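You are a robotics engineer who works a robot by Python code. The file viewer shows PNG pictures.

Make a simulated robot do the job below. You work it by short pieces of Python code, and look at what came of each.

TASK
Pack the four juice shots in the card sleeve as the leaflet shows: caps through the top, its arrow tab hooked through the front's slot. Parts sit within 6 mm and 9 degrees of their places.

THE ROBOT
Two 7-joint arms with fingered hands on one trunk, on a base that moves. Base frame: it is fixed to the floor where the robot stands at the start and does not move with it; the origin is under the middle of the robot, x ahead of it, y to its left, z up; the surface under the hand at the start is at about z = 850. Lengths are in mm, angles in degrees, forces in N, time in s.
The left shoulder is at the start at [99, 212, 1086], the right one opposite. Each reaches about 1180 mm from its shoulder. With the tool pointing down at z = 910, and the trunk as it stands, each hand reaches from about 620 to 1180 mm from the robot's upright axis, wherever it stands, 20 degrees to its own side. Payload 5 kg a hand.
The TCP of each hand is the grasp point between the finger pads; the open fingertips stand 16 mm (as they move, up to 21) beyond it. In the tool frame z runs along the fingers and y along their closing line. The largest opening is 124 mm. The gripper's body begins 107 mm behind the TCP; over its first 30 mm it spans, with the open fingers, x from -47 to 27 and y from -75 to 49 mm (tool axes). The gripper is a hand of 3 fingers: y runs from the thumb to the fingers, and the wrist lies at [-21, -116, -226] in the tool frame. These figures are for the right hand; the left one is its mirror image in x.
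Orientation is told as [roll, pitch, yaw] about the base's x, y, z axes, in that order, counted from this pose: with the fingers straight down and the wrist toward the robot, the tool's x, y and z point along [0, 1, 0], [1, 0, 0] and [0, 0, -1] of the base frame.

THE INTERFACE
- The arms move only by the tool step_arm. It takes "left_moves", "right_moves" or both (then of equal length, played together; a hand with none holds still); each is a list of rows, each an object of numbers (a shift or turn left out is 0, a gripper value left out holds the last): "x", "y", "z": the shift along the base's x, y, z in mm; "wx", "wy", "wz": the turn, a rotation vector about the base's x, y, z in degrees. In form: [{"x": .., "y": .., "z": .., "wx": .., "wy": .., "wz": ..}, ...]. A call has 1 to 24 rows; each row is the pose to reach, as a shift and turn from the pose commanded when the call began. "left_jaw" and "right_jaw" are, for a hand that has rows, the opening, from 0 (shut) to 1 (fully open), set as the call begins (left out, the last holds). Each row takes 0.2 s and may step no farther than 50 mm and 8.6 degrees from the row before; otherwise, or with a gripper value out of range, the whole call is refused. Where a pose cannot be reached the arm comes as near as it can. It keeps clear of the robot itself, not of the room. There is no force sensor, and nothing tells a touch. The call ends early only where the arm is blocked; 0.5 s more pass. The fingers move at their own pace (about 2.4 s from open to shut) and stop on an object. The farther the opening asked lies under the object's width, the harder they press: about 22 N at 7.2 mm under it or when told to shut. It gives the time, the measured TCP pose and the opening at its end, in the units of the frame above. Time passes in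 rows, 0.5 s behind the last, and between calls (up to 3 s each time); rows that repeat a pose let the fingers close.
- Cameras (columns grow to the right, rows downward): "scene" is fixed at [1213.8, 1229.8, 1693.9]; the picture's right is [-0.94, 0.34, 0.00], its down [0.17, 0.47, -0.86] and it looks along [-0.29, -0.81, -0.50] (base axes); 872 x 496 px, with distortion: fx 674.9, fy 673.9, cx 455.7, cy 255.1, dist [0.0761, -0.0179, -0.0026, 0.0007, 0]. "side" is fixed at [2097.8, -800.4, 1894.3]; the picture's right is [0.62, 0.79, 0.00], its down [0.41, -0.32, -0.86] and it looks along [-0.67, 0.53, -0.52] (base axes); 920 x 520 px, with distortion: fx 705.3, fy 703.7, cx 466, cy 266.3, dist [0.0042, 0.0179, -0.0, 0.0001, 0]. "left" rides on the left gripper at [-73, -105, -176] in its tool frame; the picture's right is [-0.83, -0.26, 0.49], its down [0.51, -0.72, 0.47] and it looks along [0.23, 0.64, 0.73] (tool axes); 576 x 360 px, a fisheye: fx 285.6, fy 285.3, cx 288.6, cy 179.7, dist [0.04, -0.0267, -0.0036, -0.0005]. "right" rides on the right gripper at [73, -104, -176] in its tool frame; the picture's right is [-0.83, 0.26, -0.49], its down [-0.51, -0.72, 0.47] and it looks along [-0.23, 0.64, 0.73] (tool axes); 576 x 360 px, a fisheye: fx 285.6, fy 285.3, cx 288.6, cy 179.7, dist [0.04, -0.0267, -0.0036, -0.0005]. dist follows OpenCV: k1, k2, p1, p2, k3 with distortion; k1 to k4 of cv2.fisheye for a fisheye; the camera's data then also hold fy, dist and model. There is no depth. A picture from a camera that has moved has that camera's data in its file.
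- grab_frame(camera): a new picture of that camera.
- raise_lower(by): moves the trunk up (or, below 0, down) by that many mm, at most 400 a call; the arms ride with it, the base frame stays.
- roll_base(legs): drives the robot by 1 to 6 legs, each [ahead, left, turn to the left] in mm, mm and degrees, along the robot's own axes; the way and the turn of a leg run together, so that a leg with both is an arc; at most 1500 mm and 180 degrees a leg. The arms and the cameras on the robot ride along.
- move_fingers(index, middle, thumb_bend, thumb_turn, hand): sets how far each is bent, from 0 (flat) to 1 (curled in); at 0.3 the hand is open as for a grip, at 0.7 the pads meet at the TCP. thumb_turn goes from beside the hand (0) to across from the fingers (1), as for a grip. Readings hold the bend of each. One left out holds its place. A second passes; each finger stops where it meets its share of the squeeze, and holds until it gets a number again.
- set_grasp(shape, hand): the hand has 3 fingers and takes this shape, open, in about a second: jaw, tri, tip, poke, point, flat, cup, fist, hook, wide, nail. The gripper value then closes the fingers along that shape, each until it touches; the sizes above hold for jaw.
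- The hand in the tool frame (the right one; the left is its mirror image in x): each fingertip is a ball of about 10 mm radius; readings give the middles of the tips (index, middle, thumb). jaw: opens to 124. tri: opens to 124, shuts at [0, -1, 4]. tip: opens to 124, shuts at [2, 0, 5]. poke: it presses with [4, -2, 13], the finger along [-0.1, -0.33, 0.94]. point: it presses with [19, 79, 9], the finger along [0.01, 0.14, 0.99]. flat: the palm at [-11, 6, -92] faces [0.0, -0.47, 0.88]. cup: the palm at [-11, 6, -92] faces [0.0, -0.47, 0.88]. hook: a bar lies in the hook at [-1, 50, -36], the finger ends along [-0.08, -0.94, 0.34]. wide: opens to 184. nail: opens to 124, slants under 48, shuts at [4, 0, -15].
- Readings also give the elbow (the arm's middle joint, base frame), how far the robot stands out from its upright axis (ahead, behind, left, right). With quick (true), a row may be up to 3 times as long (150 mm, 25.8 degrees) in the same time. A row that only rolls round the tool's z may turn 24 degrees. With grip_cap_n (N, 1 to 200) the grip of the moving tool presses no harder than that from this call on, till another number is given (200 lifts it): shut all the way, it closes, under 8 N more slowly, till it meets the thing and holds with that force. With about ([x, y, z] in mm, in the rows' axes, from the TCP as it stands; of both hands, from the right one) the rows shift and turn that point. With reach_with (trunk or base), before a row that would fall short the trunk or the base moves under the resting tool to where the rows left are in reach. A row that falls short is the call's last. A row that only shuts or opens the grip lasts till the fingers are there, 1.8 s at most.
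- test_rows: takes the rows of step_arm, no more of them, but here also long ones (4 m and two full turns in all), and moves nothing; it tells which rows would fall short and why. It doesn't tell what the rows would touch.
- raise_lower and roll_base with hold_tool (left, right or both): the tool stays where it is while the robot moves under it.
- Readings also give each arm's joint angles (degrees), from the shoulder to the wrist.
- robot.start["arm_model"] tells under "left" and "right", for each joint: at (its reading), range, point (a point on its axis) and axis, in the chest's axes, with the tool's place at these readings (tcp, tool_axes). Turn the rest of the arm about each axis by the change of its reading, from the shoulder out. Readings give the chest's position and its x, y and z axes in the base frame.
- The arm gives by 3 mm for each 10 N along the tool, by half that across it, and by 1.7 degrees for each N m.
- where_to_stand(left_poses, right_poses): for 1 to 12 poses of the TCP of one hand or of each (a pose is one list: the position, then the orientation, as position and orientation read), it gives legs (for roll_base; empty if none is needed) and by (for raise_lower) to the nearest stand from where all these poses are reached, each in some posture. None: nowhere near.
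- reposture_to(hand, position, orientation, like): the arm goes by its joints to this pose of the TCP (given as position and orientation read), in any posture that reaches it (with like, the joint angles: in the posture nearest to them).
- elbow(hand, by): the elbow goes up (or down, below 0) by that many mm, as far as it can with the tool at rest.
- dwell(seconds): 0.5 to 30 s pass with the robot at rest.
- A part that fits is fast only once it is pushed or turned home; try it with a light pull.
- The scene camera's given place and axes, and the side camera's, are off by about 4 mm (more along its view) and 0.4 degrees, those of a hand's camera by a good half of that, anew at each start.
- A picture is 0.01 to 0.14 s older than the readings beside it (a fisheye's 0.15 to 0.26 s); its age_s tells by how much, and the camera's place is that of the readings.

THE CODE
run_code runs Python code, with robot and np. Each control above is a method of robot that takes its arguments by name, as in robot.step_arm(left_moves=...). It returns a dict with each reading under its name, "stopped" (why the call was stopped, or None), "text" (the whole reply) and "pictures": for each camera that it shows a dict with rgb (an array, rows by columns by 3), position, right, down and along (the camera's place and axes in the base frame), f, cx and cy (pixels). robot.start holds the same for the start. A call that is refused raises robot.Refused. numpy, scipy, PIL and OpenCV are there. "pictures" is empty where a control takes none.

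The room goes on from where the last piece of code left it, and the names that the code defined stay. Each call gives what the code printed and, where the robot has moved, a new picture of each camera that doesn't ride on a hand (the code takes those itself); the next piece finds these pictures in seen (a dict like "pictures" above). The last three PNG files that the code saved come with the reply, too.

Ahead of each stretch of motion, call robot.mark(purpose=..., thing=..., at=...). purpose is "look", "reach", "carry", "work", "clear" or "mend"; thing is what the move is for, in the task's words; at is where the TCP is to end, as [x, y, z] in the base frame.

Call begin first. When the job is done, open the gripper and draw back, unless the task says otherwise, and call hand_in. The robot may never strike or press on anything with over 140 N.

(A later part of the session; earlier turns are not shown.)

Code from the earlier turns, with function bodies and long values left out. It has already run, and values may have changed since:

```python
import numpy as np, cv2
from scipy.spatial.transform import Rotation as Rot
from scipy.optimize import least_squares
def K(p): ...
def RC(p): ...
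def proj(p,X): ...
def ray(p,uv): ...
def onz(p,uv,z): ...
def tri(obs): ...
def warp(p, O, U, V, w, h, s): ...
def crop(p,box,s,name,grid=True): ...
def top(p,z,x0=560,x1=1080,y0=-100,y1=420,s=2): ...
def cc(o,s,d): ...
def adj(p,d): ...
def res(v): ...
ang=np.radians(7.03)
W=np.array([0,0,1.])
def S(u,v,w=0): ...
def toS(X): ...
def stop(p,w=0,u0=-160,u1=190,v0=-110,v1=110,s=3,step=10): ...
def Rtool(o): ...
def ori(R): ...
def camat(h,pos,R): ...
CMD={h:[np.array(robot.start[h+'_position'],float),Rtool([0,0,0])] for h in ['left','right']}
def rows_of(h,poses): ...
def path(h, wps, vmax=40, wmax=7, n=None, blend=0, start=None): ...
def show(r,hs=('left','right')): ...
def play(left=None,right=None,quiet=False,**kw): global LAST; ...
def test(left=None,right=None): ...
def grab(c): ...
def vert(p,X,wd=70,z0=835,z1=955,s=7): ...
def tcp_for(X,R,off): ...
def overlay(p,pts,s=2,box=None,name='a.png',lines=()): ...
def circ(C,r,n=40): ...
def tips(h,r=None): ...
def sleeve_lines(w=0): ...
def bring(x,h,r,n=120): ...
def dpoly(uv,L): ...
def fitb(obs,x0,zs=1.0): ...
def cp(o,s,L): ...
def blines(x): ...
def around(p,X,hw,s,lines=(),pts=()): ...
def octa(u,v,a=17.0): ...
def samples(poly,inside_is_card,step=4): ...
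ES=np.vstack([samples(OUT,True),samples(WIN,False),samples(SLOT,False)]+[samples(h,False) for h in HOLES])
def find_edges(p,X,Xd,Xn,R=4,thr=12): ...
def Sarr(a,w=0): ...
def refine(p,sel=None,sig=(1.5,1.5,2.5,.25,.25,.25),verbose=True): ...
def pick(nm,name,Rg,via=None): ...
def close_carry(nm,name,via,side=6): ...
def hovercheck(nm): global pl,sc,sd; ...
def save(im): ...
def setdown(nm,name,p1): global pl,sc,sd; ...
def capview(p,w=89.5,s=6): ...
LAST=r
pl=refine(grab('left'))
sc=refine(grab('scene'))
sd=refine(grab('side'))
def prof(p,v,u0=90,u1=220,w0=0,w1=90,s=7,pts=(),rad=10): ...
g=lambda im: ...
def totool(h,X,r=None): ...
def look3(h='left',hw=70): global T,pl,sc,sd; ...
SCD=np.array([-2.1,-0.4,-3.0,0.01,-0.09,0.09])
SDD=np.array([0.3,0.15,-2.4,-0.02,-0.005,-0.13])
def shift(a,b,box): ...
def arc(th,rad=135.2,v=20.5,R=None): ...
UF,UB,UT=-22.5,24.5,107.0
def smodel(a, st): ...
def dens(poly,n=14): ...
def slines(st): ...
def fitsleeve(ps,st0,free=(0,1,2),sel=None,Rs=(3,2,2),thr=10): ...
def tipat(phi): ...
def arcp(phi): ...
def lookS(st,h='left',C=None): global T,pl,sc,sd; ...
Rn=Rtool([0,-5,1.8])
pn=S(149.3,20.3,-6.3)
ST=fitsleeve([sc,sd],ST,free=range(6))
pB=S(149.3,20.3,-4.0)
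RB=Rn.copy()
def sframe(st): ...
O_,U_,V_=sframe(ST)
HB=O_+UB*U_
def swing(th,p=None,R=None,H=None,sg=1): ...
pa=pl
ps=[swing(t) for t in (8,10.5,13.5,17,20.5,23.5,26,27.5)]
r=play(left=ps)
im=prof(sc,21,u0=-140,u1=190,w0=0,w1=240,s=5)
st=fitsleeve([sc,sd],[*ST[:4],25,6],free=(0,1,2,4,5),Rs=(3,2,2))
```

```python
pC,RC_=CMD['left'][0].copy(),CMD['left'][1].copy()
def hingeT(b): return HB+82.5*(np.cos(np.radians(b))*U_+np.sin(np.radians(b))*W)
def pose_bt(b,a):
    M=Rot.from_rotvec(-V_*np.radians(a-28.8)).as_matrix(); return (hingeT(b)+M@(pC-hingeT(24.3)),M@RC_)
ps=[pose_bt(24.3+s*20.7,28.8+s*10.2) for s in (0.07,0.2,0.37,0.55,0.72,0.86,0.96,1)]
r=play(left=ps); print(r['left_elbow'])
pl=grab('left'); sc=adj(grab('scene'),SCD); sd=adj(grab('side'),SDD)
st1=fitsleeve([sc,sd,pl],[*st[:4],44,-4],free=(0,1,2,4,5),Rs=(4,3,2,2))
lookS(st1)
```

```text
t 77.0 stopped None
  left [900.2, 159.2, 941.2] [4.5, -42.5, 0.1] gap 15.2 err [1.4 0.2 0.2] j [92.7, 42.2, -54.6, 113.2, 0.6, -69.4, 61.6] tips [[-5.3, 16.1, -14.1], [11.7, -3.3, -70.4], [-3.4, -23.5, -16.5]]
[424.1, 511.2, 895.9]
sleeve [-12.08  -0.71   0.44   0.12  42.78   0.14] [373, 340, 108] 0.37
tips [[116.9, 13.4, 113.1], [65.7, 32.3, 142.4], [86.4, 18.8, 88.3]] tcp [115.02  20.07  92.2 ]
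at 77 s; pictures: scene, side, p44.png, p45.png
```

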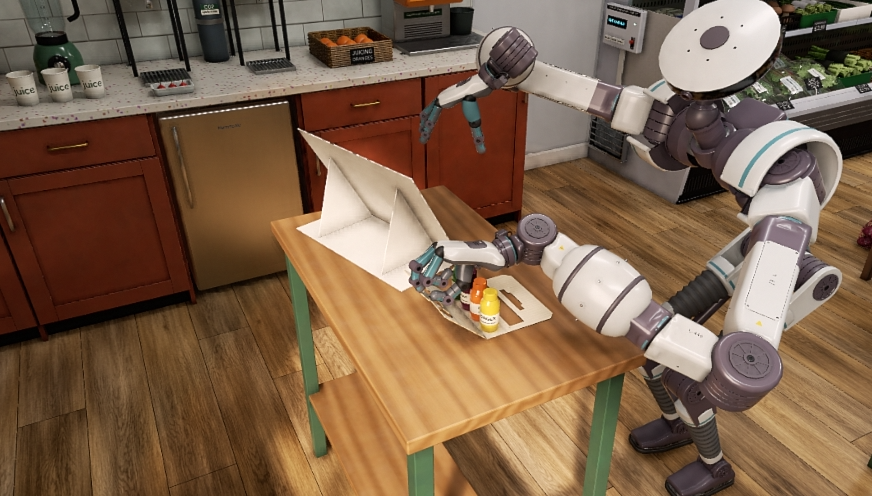

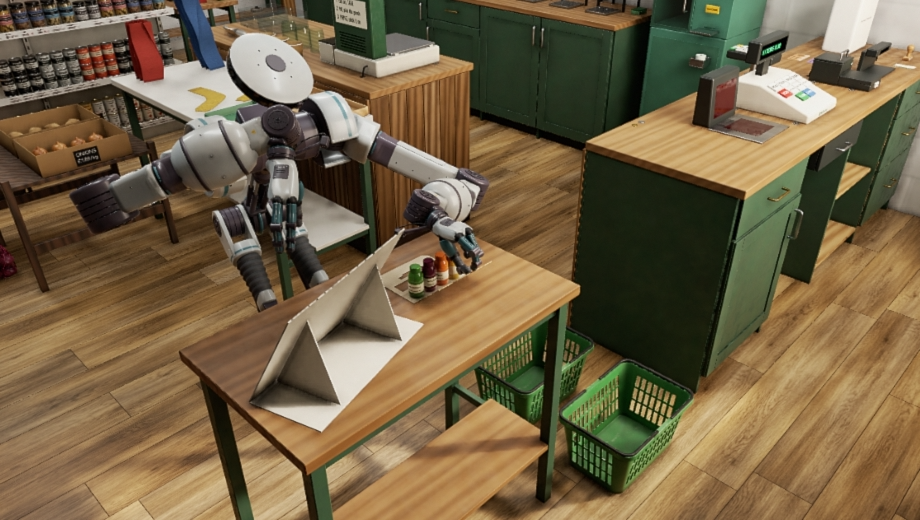

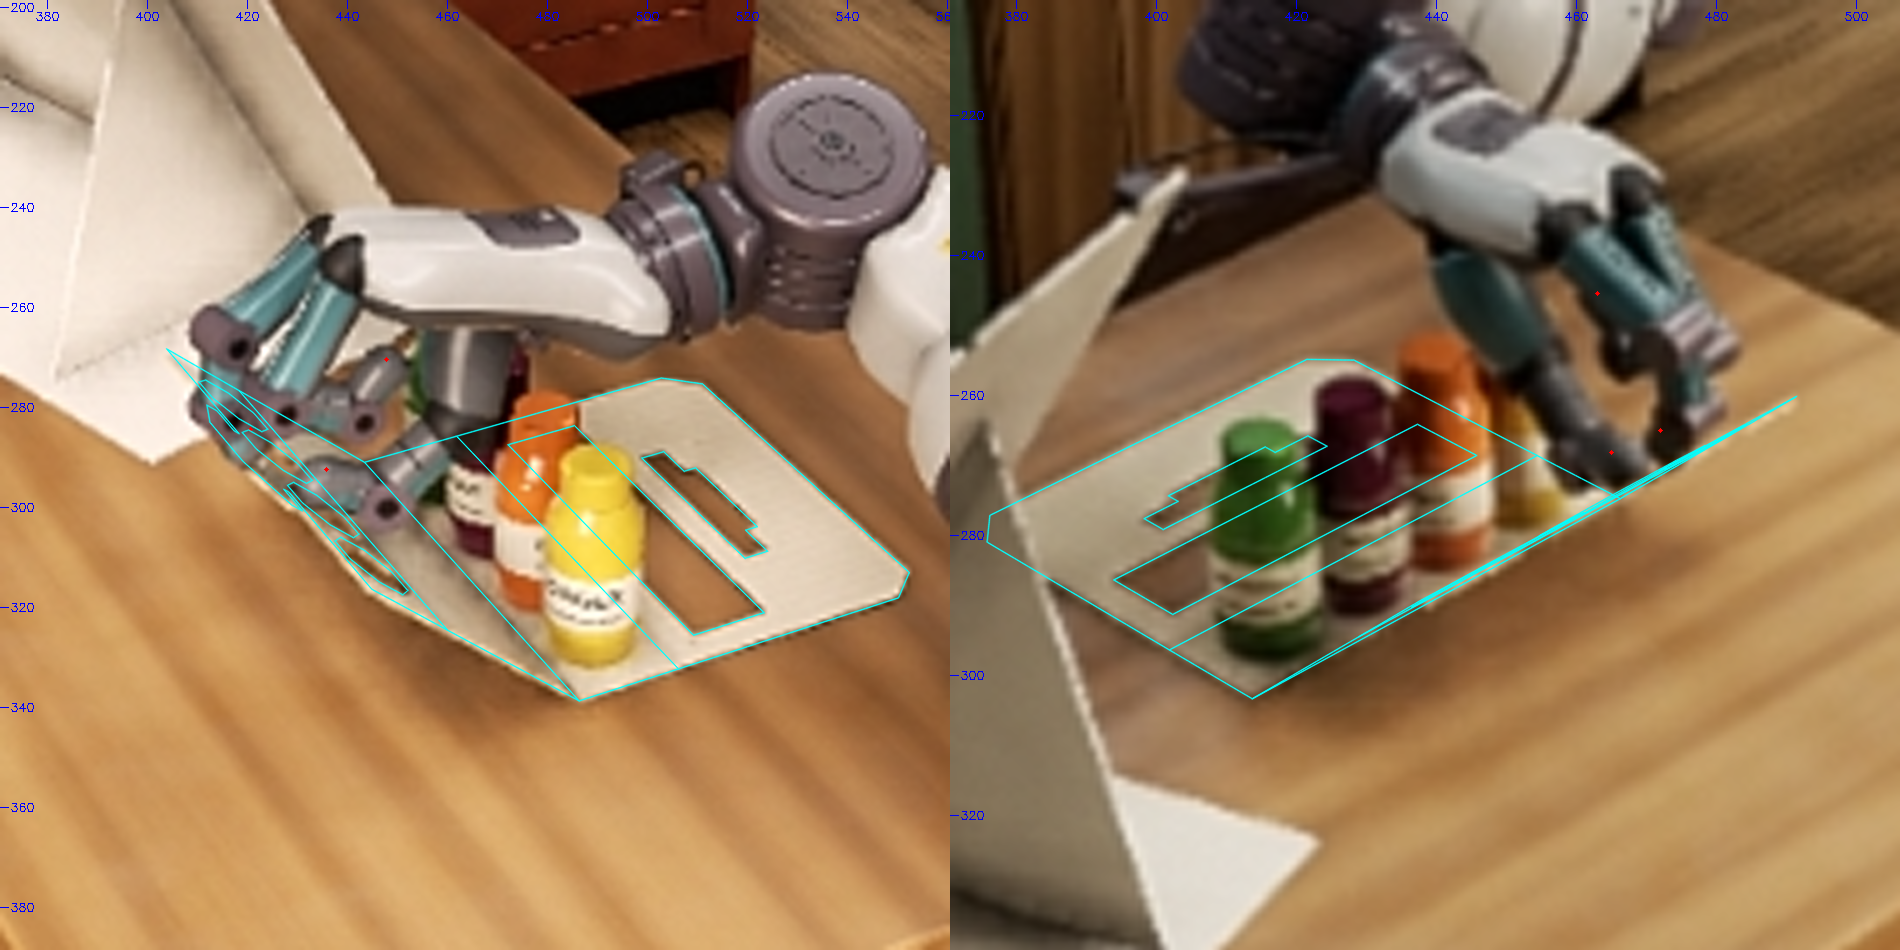

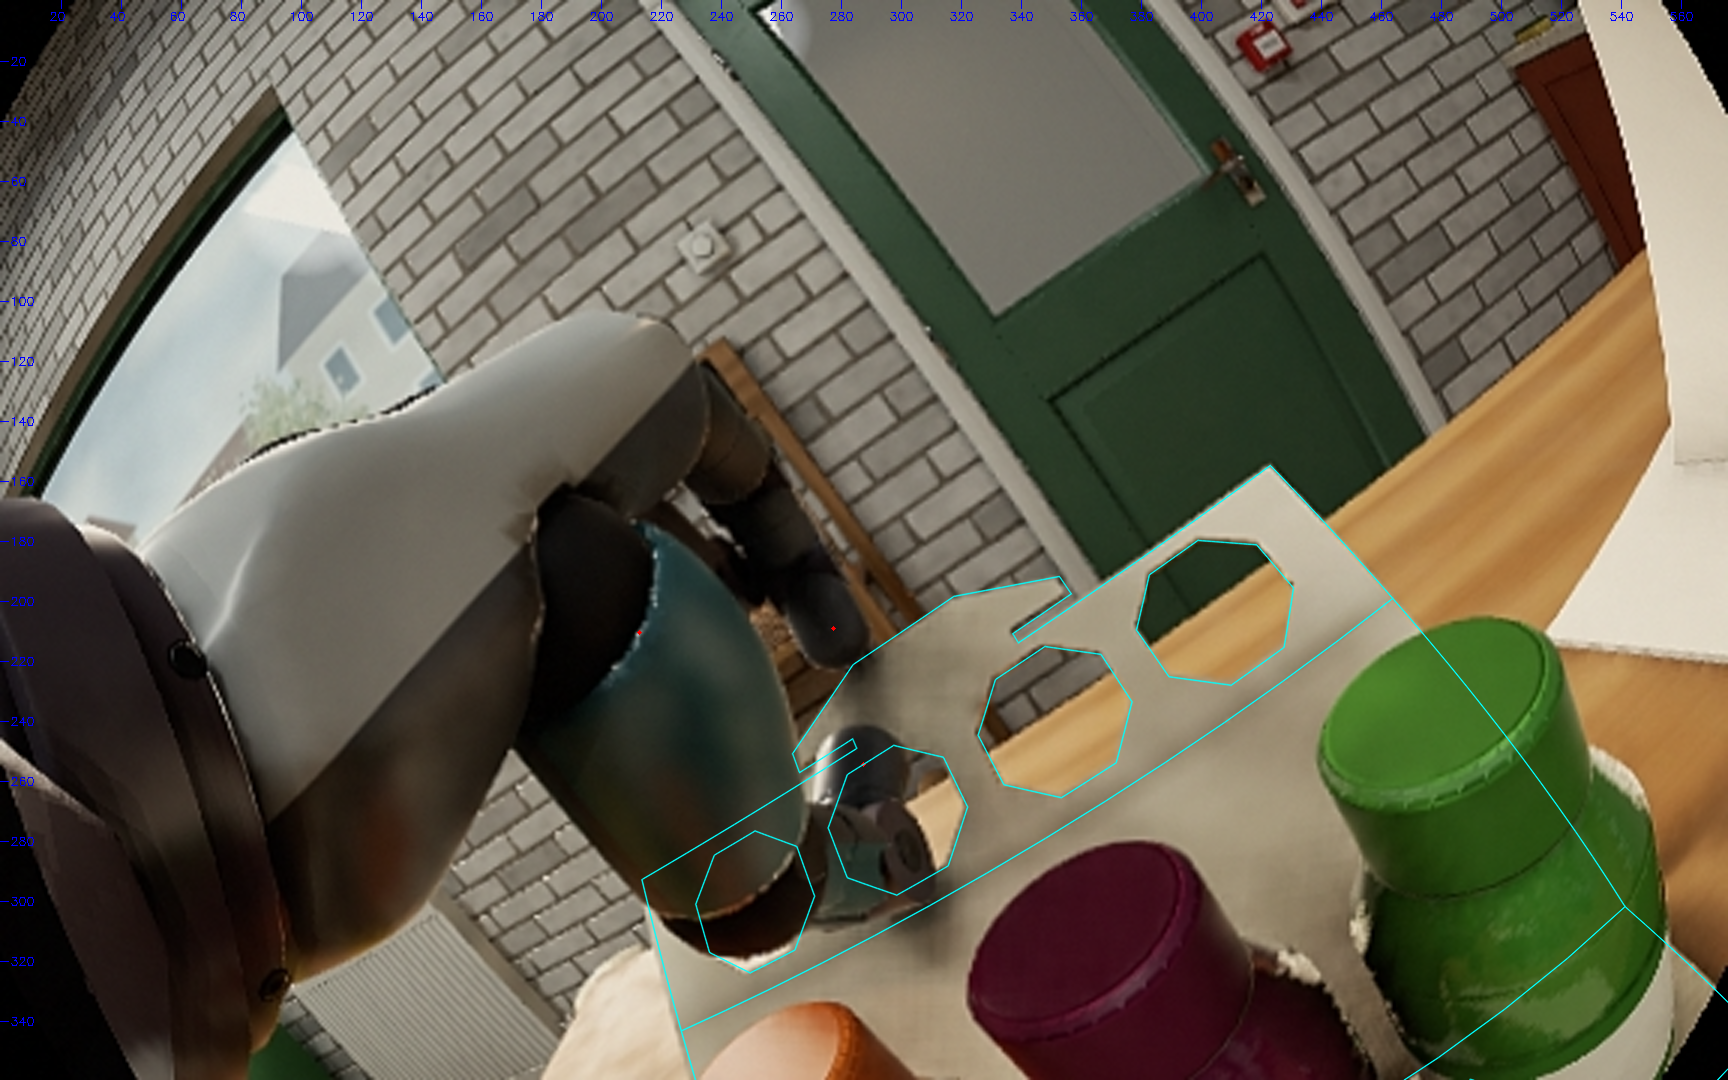

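```python
p0,Rc=CMD['left']
r=play(left=[(p0,Rc)]*3,left_jaw=0.25)
pl=grab('left'); sc=adj(grab('scene'),SCD); sd=adj(grab('side'),SDD)
def scan(ps,st,idx,grid,sel=None):
    best=[]
    E=ES if sel is None else ES[sel]
    for vals in grid:
        s=np.array(st,float); s[list(idx)]=vals; sco=0
        for p in ps:
            e,n,ok=find_edges(p,smodel(E[:,:2],s),smodel(E[:,:2]+E[:,2:4],s),smodel(E[:,:2]+E[:,4:6],s),1.25,10); sco+=ok.sum()
        best.append((sco,tuple(vals)))
    best.sort(reverse=True); s=np.array(st,float); s[list(idx)]=best[0][1]; print(best[:4]); return s
st2=scan([sc,sd],st1,(4,5),[(b,t) for b in range(0,46,2) for t in (-3,1,5)],sel=ES[:,0]>UB)
st2=fitsleeve([sc,sd,pl],st2,free=(0,1,2,4,5),Rs=(3,2,2))
lookS(st2)
```

```text
t 78.6 stopped None
  left [900.4, 159.1, 941.5] [4.7, -42.5, 0.0] gap 32.5 err [1.6 0.1 0.5] j [92.7, 42.2, -54.6, 113.1, 0.8, -69.5, 61.4] tips [[-3.9, 26.0, -14.1], [12.1, -3.6, -57.2], [-2.6, -27.3, -15.9]]
[(np.int64(433), (10, 5)), (np.int64(432), (12, 1)), (np.int64(383), (12, -3)), (np.int64(309), (14, -3))]
sleeve [-12.29  -0.47   0.64   0.12  11.31   1.8 ] [443, 394, 25] 0.22
tips [[124.4, 13.7, 120.2], [74.6, 32.4, 132.8], [84.3, 19.8, 85.6]] tcp [115.21  19.95  92.5 ]
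at 79 s; pictures: scene, side, p46.png, p47.png
```

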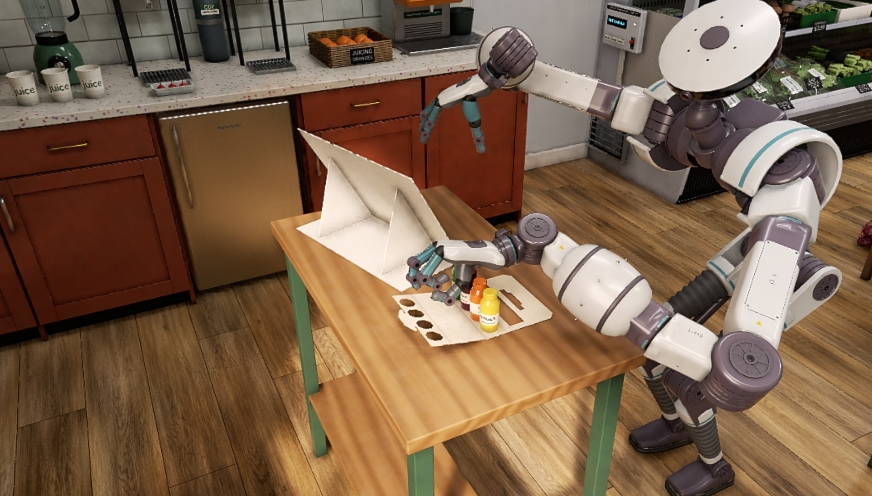

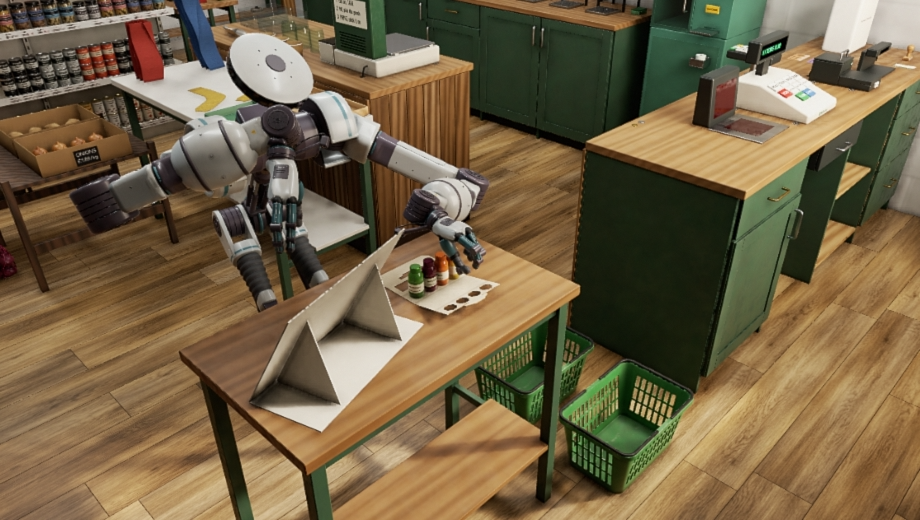

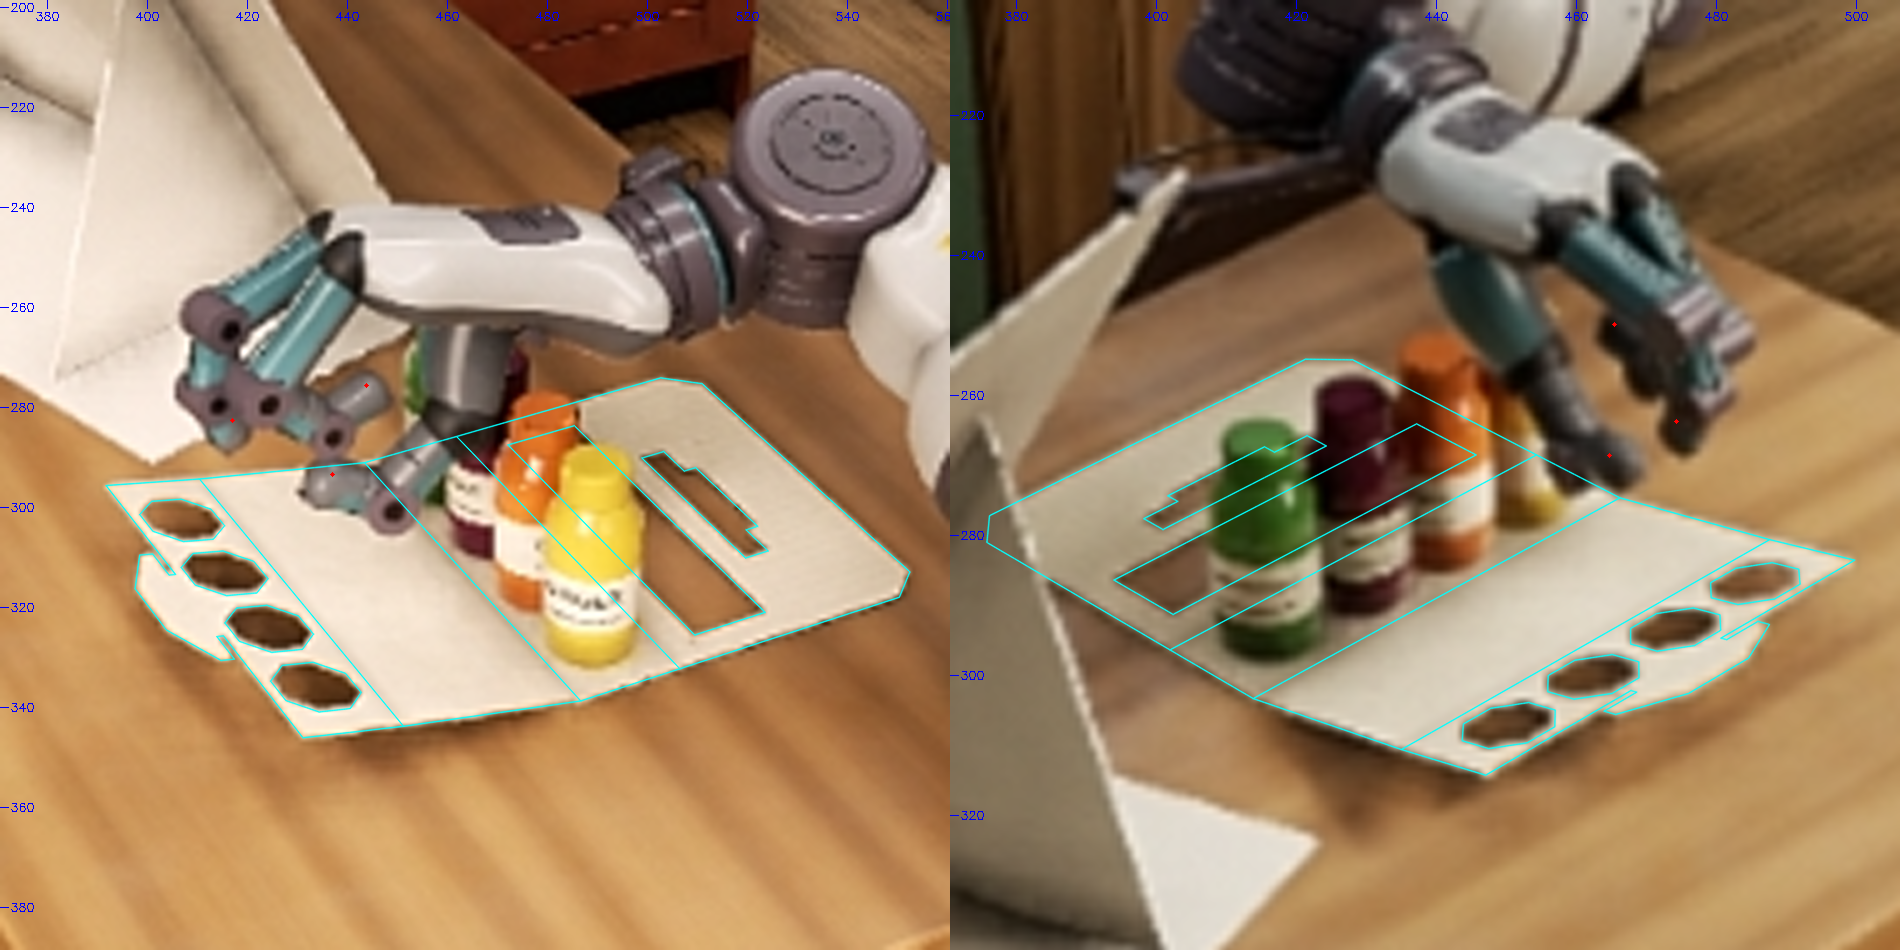

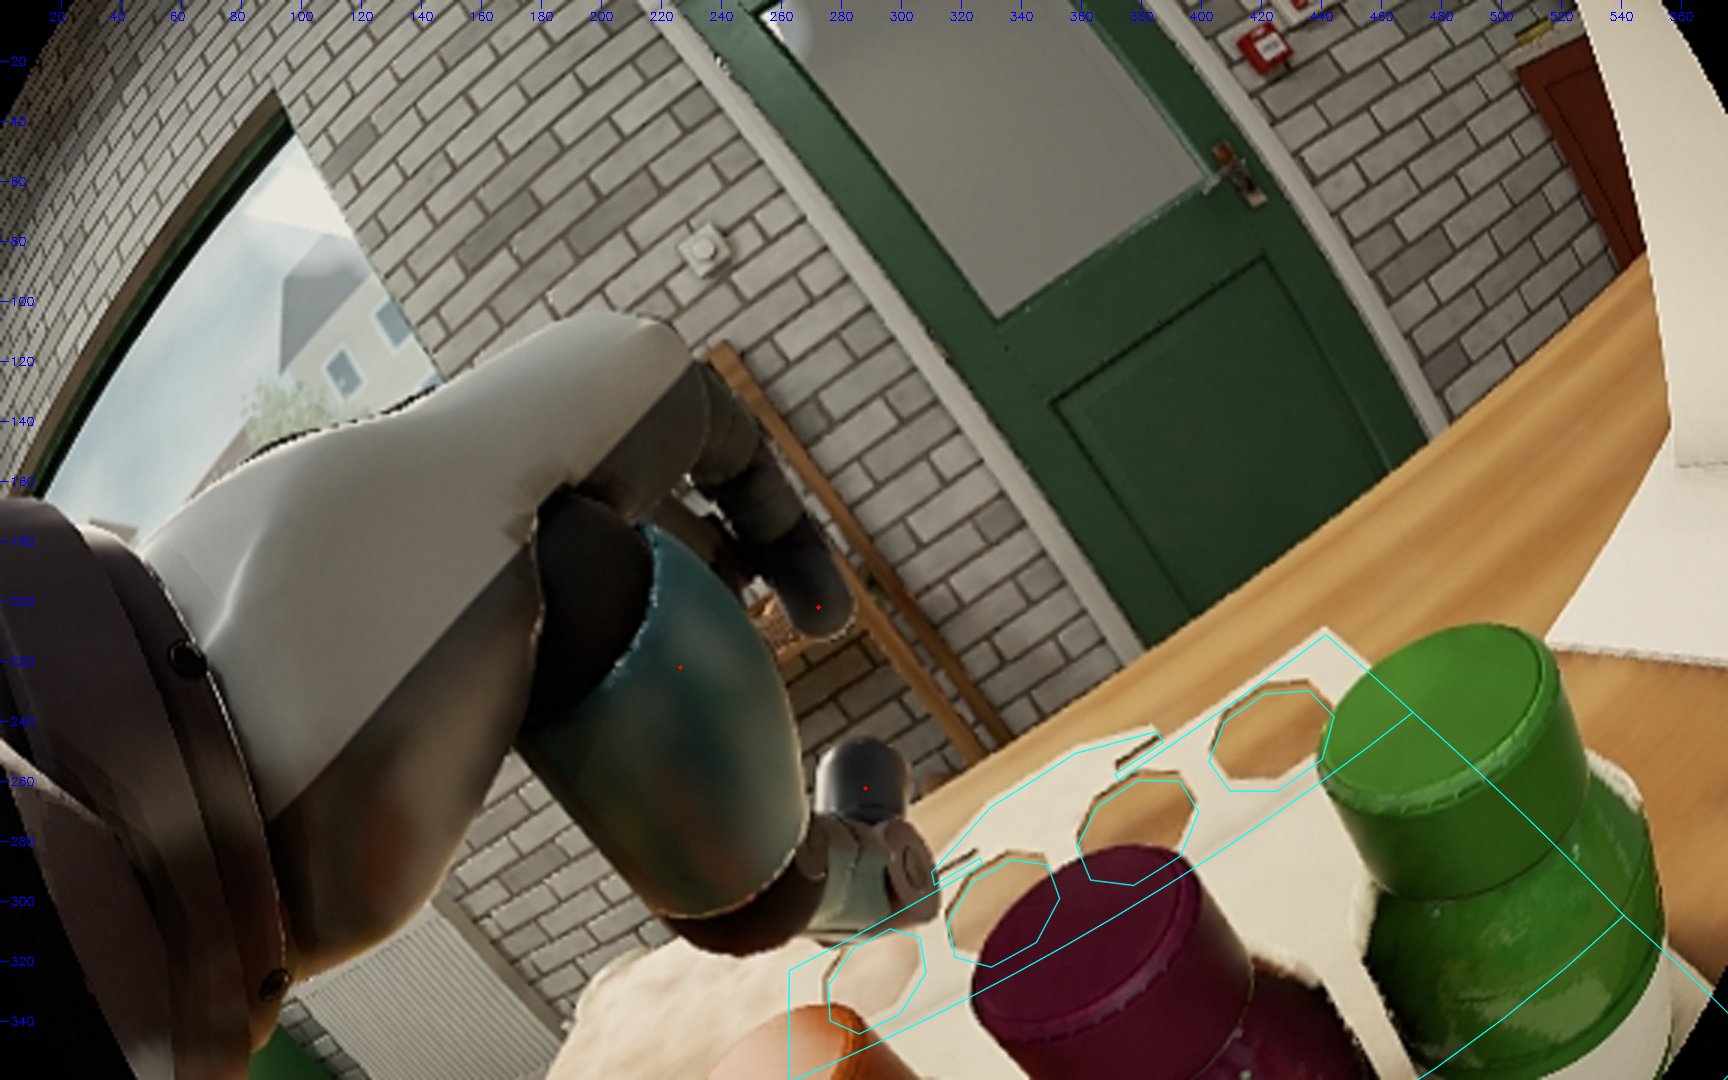

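```python
ST=st2.copy(); O_,U_,V_=sframe(ST); HB=O_+UB*U_; HF=O_+UF*U_; YAW=np.degrees(ang)+ST[2]
def F(u,v,w=0): return O_+u*U_+v*V_+w*W
def toF(X): return (np.array(X)-O_)@np.array([U_,V_,W]).T
def RR(pitch,ryaw): return Rot.from_rotvec(V_*np.radians(pitch)).as_matrix()@Rtool([0,0,YAW+ryaw])
pF=F(-125.3,-4,-4); RF=RR(-2.6,0)
sw=lambda f: swing(f,pF,RF,HF,-1)
for fm in (25,32,40):
    print(fm,test(right=[(F(-150,-120,200),RR(0,-20)),(pF+[0,0,60],RF),(pF,RF)]+[sw(f) for f in np.linspace(5,fm,6)]))
RL=RR(27,-32); pL=tcp_for(F(165,92,18),RL,[-2,62,6])
print(test(left=[(F(130,50,130),RR(-20,-15)),(pL+[10,0,50],RL),(pL,RL)]))
```

```text
25 right hand would fall short: row 2, 3, 8, 9 (row 2: the arm would meet the other arm; short by 19.0 mm and 2.0 degrees; the last pose is in reach with the trunk moved by -150.0 mm; with reach_with the robot looks for a place from which the rows are in reach)
right fingertips at the last pose, as now bent (base frame): [[723.0, 121.0, 858.0], [727.0, 97.0, 857.0], [594.0, 95.0, 915.0]]
32 right hand would fall short: row 2, 3, 7, 8, 9 (row 2: the arm would meet the other arm; short by 19.0 mm and 2.0 degrees; the last pose is in reach with the trunk moved by -150.0 mm; with reach_with the robot looks for a place from which the rows are in reach)
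right fingertips at the last pose, as now bent (base frame): [[724.0, 121.0, 862.0], [728.0, 97.0, 861.0], [603.0, 96.0, 934.0]]
40 right hand would fall short: row 2, 3, 6, 7, 8, 9 (row 2: the arm would meet the other arm; short by 19.0 mm and 2.0 degrees; the last pose is in reach with the trunk moved by -50.0 mm; with reach_with the robot looks for a place from which the rows are in reach)
right fingertips at the last pose, as now bent (base frame): [[727.0, 122.0, 866.0], [730.0, 97.0, 865.0], [616.0, 98.0, 954.0]]
every row is in reach
left fingertips at the last pose, as now bent (base frame): [[907.0, 251.0, 901.0], [907.0, 281.0, 946.0], [865.0, 276.0, 921.0]]
at 79 s; pictures: scene, side
```

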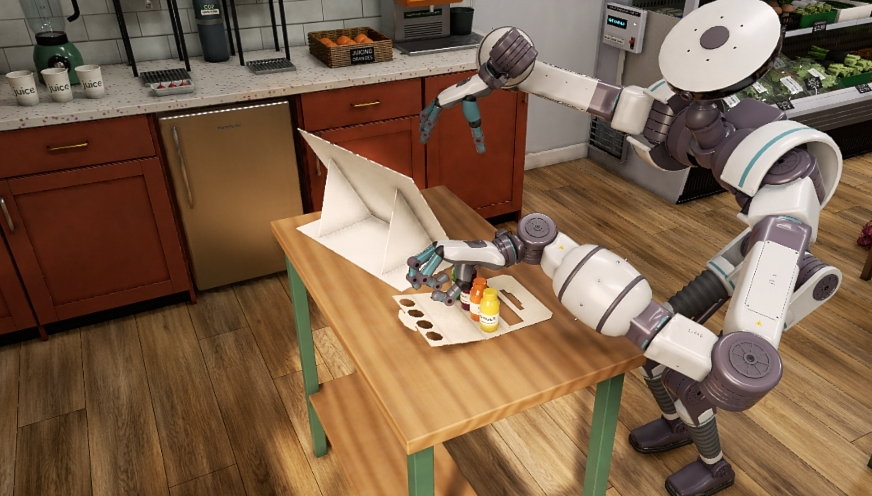

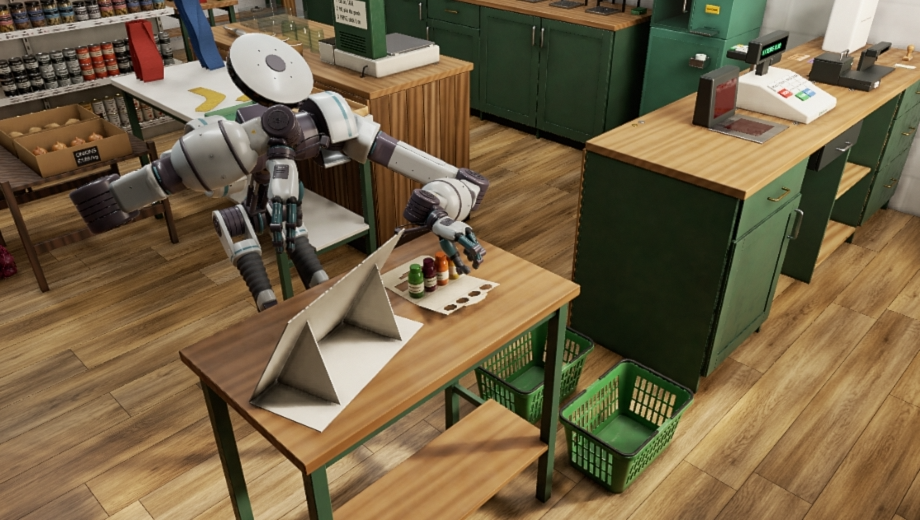

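```python
AM=robot.start['arm_model']
def fk(h,q,r=None,dz=0):
    r=r or LAST; m=AM[h]; Rc=np.array(r['chest axes']).T; pc=np.array(r['chest position'])+[0,0,dz]
    R=np.eye(3); t=np.zeros(3); pts=[]
    for i in range(7):
        a=np.array(m['axis'][i]); a=a/np.linalg.norm(a); p=np.array(m['point'][i]); pts.append(R@p+t)
        Ri=Rot.from_rotvec(a*np.radians(q[i]-m['at'][i])).as_matrix(); t=R@(p-Ri@p)+t; R=R@Ri
    pts.append(R@np.array(m['tcp'])+t)
    return pc+np.array(pts)@Rc.T, Rc@R@np.array(m['tool_axes']).T
for h in ('left','right'):
    pts,R=fk(h,LAST[h+'_joint angles']); print(pts[-1],LAST[h+'_position'],ori(R),pts[3],LAST[h+'_elbow'],totool(h,pts[5:7]))
def ik(h,p,R,q0,ez=None,dz=0):
    lo,hi=np.array(AM[h]['range']).T; q0=np.clip(q0,lo+.01,hi-.01)
    def f(q):
        pts,Rq=fk(h,q,dz=dz); r=[pts[-1]-p,Rot.from_matrix(Rq@R.T).as_rotvec(degrees=True)*3,(q-q0)*0.002]
        if ez is not None: r.append([(pts[3,2]-ez)*0.02])
        return np.concatenate(r)
    s=least_squares(f,q0,bounds=(lo,hi)); return s.x,np.linalg.norm(s.fun[:6]),fk(h,s.x,dz=dz)[0]
for f in (0,20,30,40):
    for ez in (1000,1100,1200,1300):
        q,e,pts=ik('right',*sw(f),np.array([115,35,-50,106,55,-100,45.]),ez); print(f,ez,q.round(),round(e,1),pts[3].round())
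```

```text
[900.82 159.67 939.83] [900.4, 159.1, 941.5] [  4.63 -42.35  -0.01] [423.   510.74 896.02] [424.6, 511.1, 901.5] [[  22.   -115.96 -224.28]
 [  21.97  -83.02 -180.26]]
[ 700.8  -230.78 1099.02] [699.9, -230.6, 1099.1] [  0.08  -5.05 -36.33] [ 423.18 -556.6  1168.26] [420.7, -559.0, 1169.2] [[ -20.5  -115.14 -225.23]
 [ -20.63  -82.04 -181.33]]
0 1000 [115.  24. -81. 122.  43. -96.  83.] 0.0 [ 543. -373. 1000.]
0 1100 [128.  24. -95. 122.  50. -86.  92.] 0.0 [ 550. -377. 1100.]
0 1200 [ 142.   22. -109.  122.   55.  -75.  101.] 0.0 [ 542. -357. 1200.]
0 1300 [ 156.   15. -122.  122.   59.  -62.  110.] 0.0 [ 517. -311. 1300.]
20 1000 [ 114.   20.  -71.  109.   64. -103.   73.] 0.0 [ 553. -342. 1000.]
20 1100 [128.  22. -86. 109.  74. -90.  78.] 0.0 [ 555. -361. 1100.]
20 1200 [ 142.   21. -102.  109.   82.  -76.   81.] 0.0 [ 543. -355. 1200.]
20 1300 [ 156.   17. -117.  109.   92.  -61.   82.] 0.0 [ 515. -320. 1300.]
30 1000 [ 114.   17.  -67.  100.   72. -107.   69.] 0.0 [ 559. -319. 1000.]
30 1100 [128.  20. -84. 100.  83. -93.  72.] 0.0 [ 561. -344. 1100.]
30 1200 [ 141.   20. -100.  100.   94.  -79.   72.] 0.0 [ 547. -340. 1200.]
30 1300 [ 155.   15. -118.  100.  107.  -65.   70.] 0.0 [ 518. -306. 1300.]
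40 1000 [ 114.   13.  -64.   91.   78. -113.   65.] 0.0 [ 565. -291. 1000.]
40 1100 [127.  17. -82.  91.  92. -98.  66.] 0.0 [ 567. -320. 1100.]
40 1200 [ 141.   17. -101.   91.  105.  -84.   64.] 0.0 [ 553. -318. 1200.]
40 1300 [ 155.   12. -119.   91.  120.  -70.   58.] 0.0 [ 523. -281. 1300.]
at 79 s; pictures: none, as the robot has not moved
```

```python
def caps(h,p,R,q0,ez,dz=0):
    q,e,pts=ik(h,p,R,q0,ez,dz); sx=1 if h=='right' else -1; t=lambda *a: p+R@np.array([a[0]*sx,a[1],a[2]],float)
    el,wr=pts[3],pts[5]
    return dict(fore1=(el,el+(wr-el)*.45,45),fore2=(el+(wr-el)*.5,el+(wr-el)*.65,72),wrist=(t(-45,-116,-226),t(0,-116,-226),52),ring=(t(-21,-83,-181),t(-21,-60,-150),40),palm=(t(-12,-45,-140),t(-8,35,-100),30),cam=(t(73,-104,-180),t(0,-95,-185),22)),q,e
def segd(a,b,c,d):
    s=np.linspace(0,1,15); A=a+np.outer(s,b-a); B=c+np.outer(s,d-c); return np.min(np.linalg.norm(A[:,None]-B[None],axis=2))
def clear2(Lp,Rp_,ezl=950,ezr=1100):
    A,ql,el=caps('left',*Lp,np.array(LAST['left_joint angles']),ezl); B,qr,er=caps('right',*Rp_,np.array([128,24,-90,115,55,-90,85.]),ezr)
    d=sorted((round(segd(a[0],a[1],b[0],b[1])-a[2]-b[2]),ka,kb) for ka,a in A.items() for kb,b in B.items())
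    return d[:2],ql.round().tolist(),round(el,1),qr.round().tolist(),round(er,1)
RL0=RR(15,-32); pL0=tcp_for(F(185,105,70),RL0,[-2,62,6])
print(toF(pL0),toF(pL))
for f in (0,20,40): print(f,clear2((pL0,RL0),sw(f)),'\n  ',clear2((pL,RL),sw(f)))
lp=path('left',[(F(160,35,125),RR(-25,-10)),(pL0,RL0)],n=13,blend=1); lp+=[lp[-1]]*3
rp=path('right',[(F(-175,-130,175),RR(0,-18)),(pF+[0,0,70],RF),(pF+[0,0,18],RF)],n=16,blend=1.5)
print(test(left=lp,right=rp))
print(test(left=[lp[5],lp[-1]]+[lp[-1]]*8,right=[rp[3],rp[8],rp[-1],(pF,RF)]+[sw(f) for f in np.linspace(5,40,6)]))
```

```text
[136.79 139.55  89.13] [121.82 126.55  46.74]
0 ([(192, 'fore2', 'cam'), (206, 'fore1', 'cam')], [103.0, 33.0, -31.0, 74.0, 62.0, -100.0, 1.0], np.float64(0.0), [128.0, 24.0, -95.0, 122.0, 50.0, -86.0, 92.0], np.float64(0.0)) 
   ([(191, 'fore2', 'cam'), (196, 'fore1', 'cam')], [104.0, 30.0, -35.0, 67.0, 66.0, -105.0, 2.0], np.float64(0.0), [128.0, 24.0, -95.0, 122.0, 50.0, -86.0, 92.0], np.float64(0.0))
20 ([(152, 'fore2', 'cam'), (181, 'fore1', 'cam')], [103.0, 33.0, -31.0, 74.0, 62.0, -100.0, 1.0], np.float64(0.0), [128.0, 22.0, -86.0, 109.0, 74.0, -90.0, 78.0], np.float64(0.0)) 
   ([(150, 'fore2', 'cam'), (176, 'fore1', 'cam')], [104.0, 30.0, -35.0, 67.0, 66.0, -105.0, 2.0], np.float64(0.0), [128.0, 22.0, -86.0, 109.0, 74.0, -90.0, 78.0], np.float64(0.0))
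40 ([(108, 'cam', 'wrist'), (110, 'cam', 'cam')], [103.0, 33.0, -31.0, 74.0, 62.0, -100.0, 1.0], np.float64(0.0), [127.0, 17.0, -82.0, 91.0, 92.0, -98.0, 66.0], np.float64(0.0)) 
   ([(119, 'fore2', 'cam'), (126, 'cam', 'wrist')], [104.0, 30.0, -35.0, 67.0, 66.0, -105.0, 2.0], np.float64(0.0), [127.0, 17.0, -82.0, 91.0, 92.0, -98.0, 66.0], np.float64(0.0))
every row is in reach
left fingertips at the last pose, as now bent (base frame): [[919.0, 266.0, 948.0], [910.0, 295.0, 993.0], [873.0, 290.0, 960.0]]
right fingertips at the last pose, as now bent (base frame): [[722.0, 121.0, 862.0], [727.0, 97.0, 861.0], [582.0, 93.0, 858.0]]
every row is in reach
left fingertips at the last pose, as now bent (base frame): [[919.0, 266.0, 948.0], [910.0, 295.0, 993.0], [873.0, 290.0, 960.0]]
right fingertips at the last pose, as now bent (base frame): [[727.0, 122.0, 866.0], [730.0, 97.0, 865.0], [616.0, 98.0, 954.0]]
at 79 s; pictures: scene, side
```

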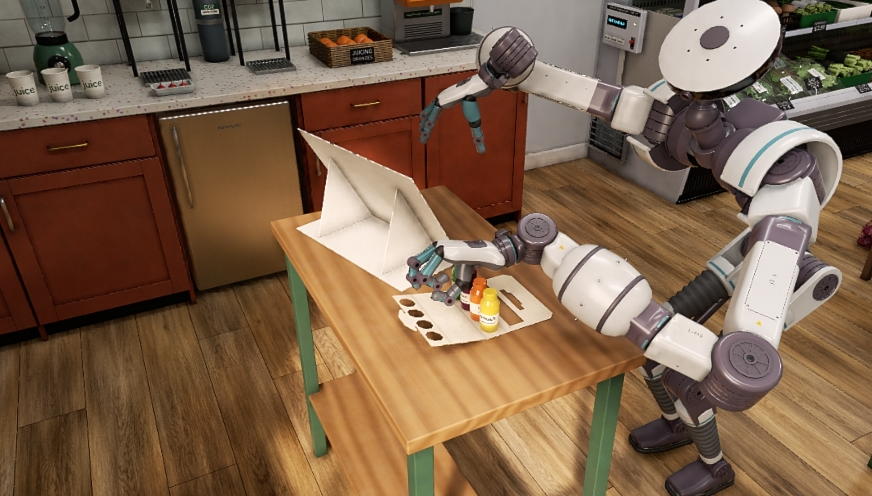

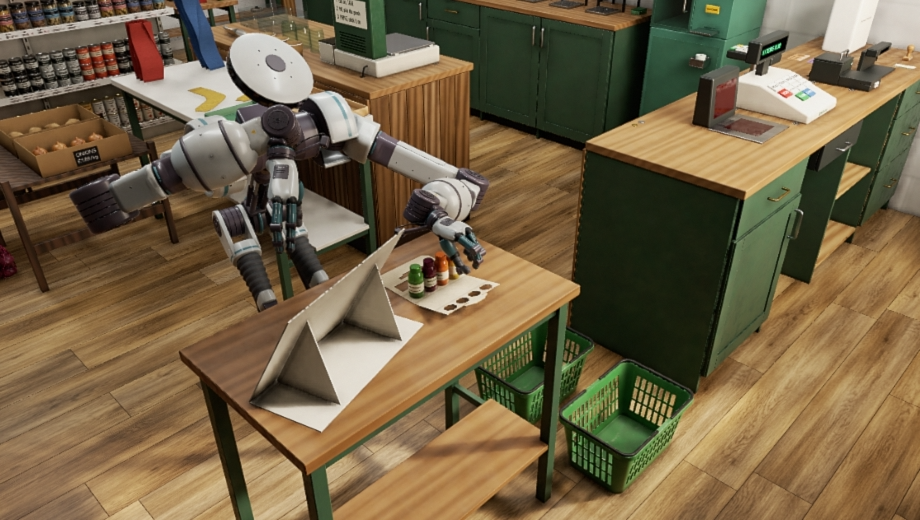

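```python
lp=path('left',[(F(146,40,126),RR(-25,-10)),(pL0,RL0)],n=13,blend=1); lp+=[lp[-1]]*3
rp=path('right',[(F(-175,-130,175),RR(0,-18)),(pF+[0,0,70],RF),(pF+[0,0,12],RF)],n=16,blend=1.5)
robot.mark(purpose='reach',thing="the sleeve's front panel",at=pF.tolist())
r=robot.set_grasp(shape='nail',hand='right')
r=play(left=lp,right=rp,right_jaw=0.33); print(r['left_elbow'],r['right_elbow'])
pr=grab('right'); sc=adj(grab('scene'),SCD); sd=adj(grab('side'),SDD)
T=tips('right'); print(toF(T),toF(r['right_position']))
save(overlay(pr,T,s=3,lines=slines(ST),name=None))
save(np.hstack([g(around(pr,T[[0,2]].mean(0),70,7,slines(ST),T)),g(around(sc,T[[0,2]].mean(0),35,14,pts=T))]))
```

```text
t 83.2 stopped None
  left [893.8, 278.8, 939.3] [-8.1, 12.4, -25.4] gap 32.5 err [ 0.5 -1.   1.2] j [111.0, 40.3, -50.2, 74.4, 75.6, -89.7, 5.0] tips [[-3.9, 26.0, -14.1], [12.1, -3.6, -57.2], [-2.6, -27.3, -15.9]]
  right [655.0, 101.4, 858.0] [0.0, -2.4, 7.5] gap 40.9 err [ 2.3 -1.1  1. ] j [128.9, 24.3, -93.8, 121.1, 51.3, -86.8, 91.6] tips [[4.3, 30.9, -15.1], [-12.9, -4.1, -56.5], [1.7, -31.3, -15.6]]
[473.3, 499.3, 1008.0] [549.8, -375.5, 1105.2]
[[ -92.94   -1.22   25.38]
 [-129.69  -18.31   65.28]
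 [-155.11   -3.63   23.28]] [-123.19   -5.43    9.  ]
at 83 s; pictures: scene, side, p48.png, p49.png
```

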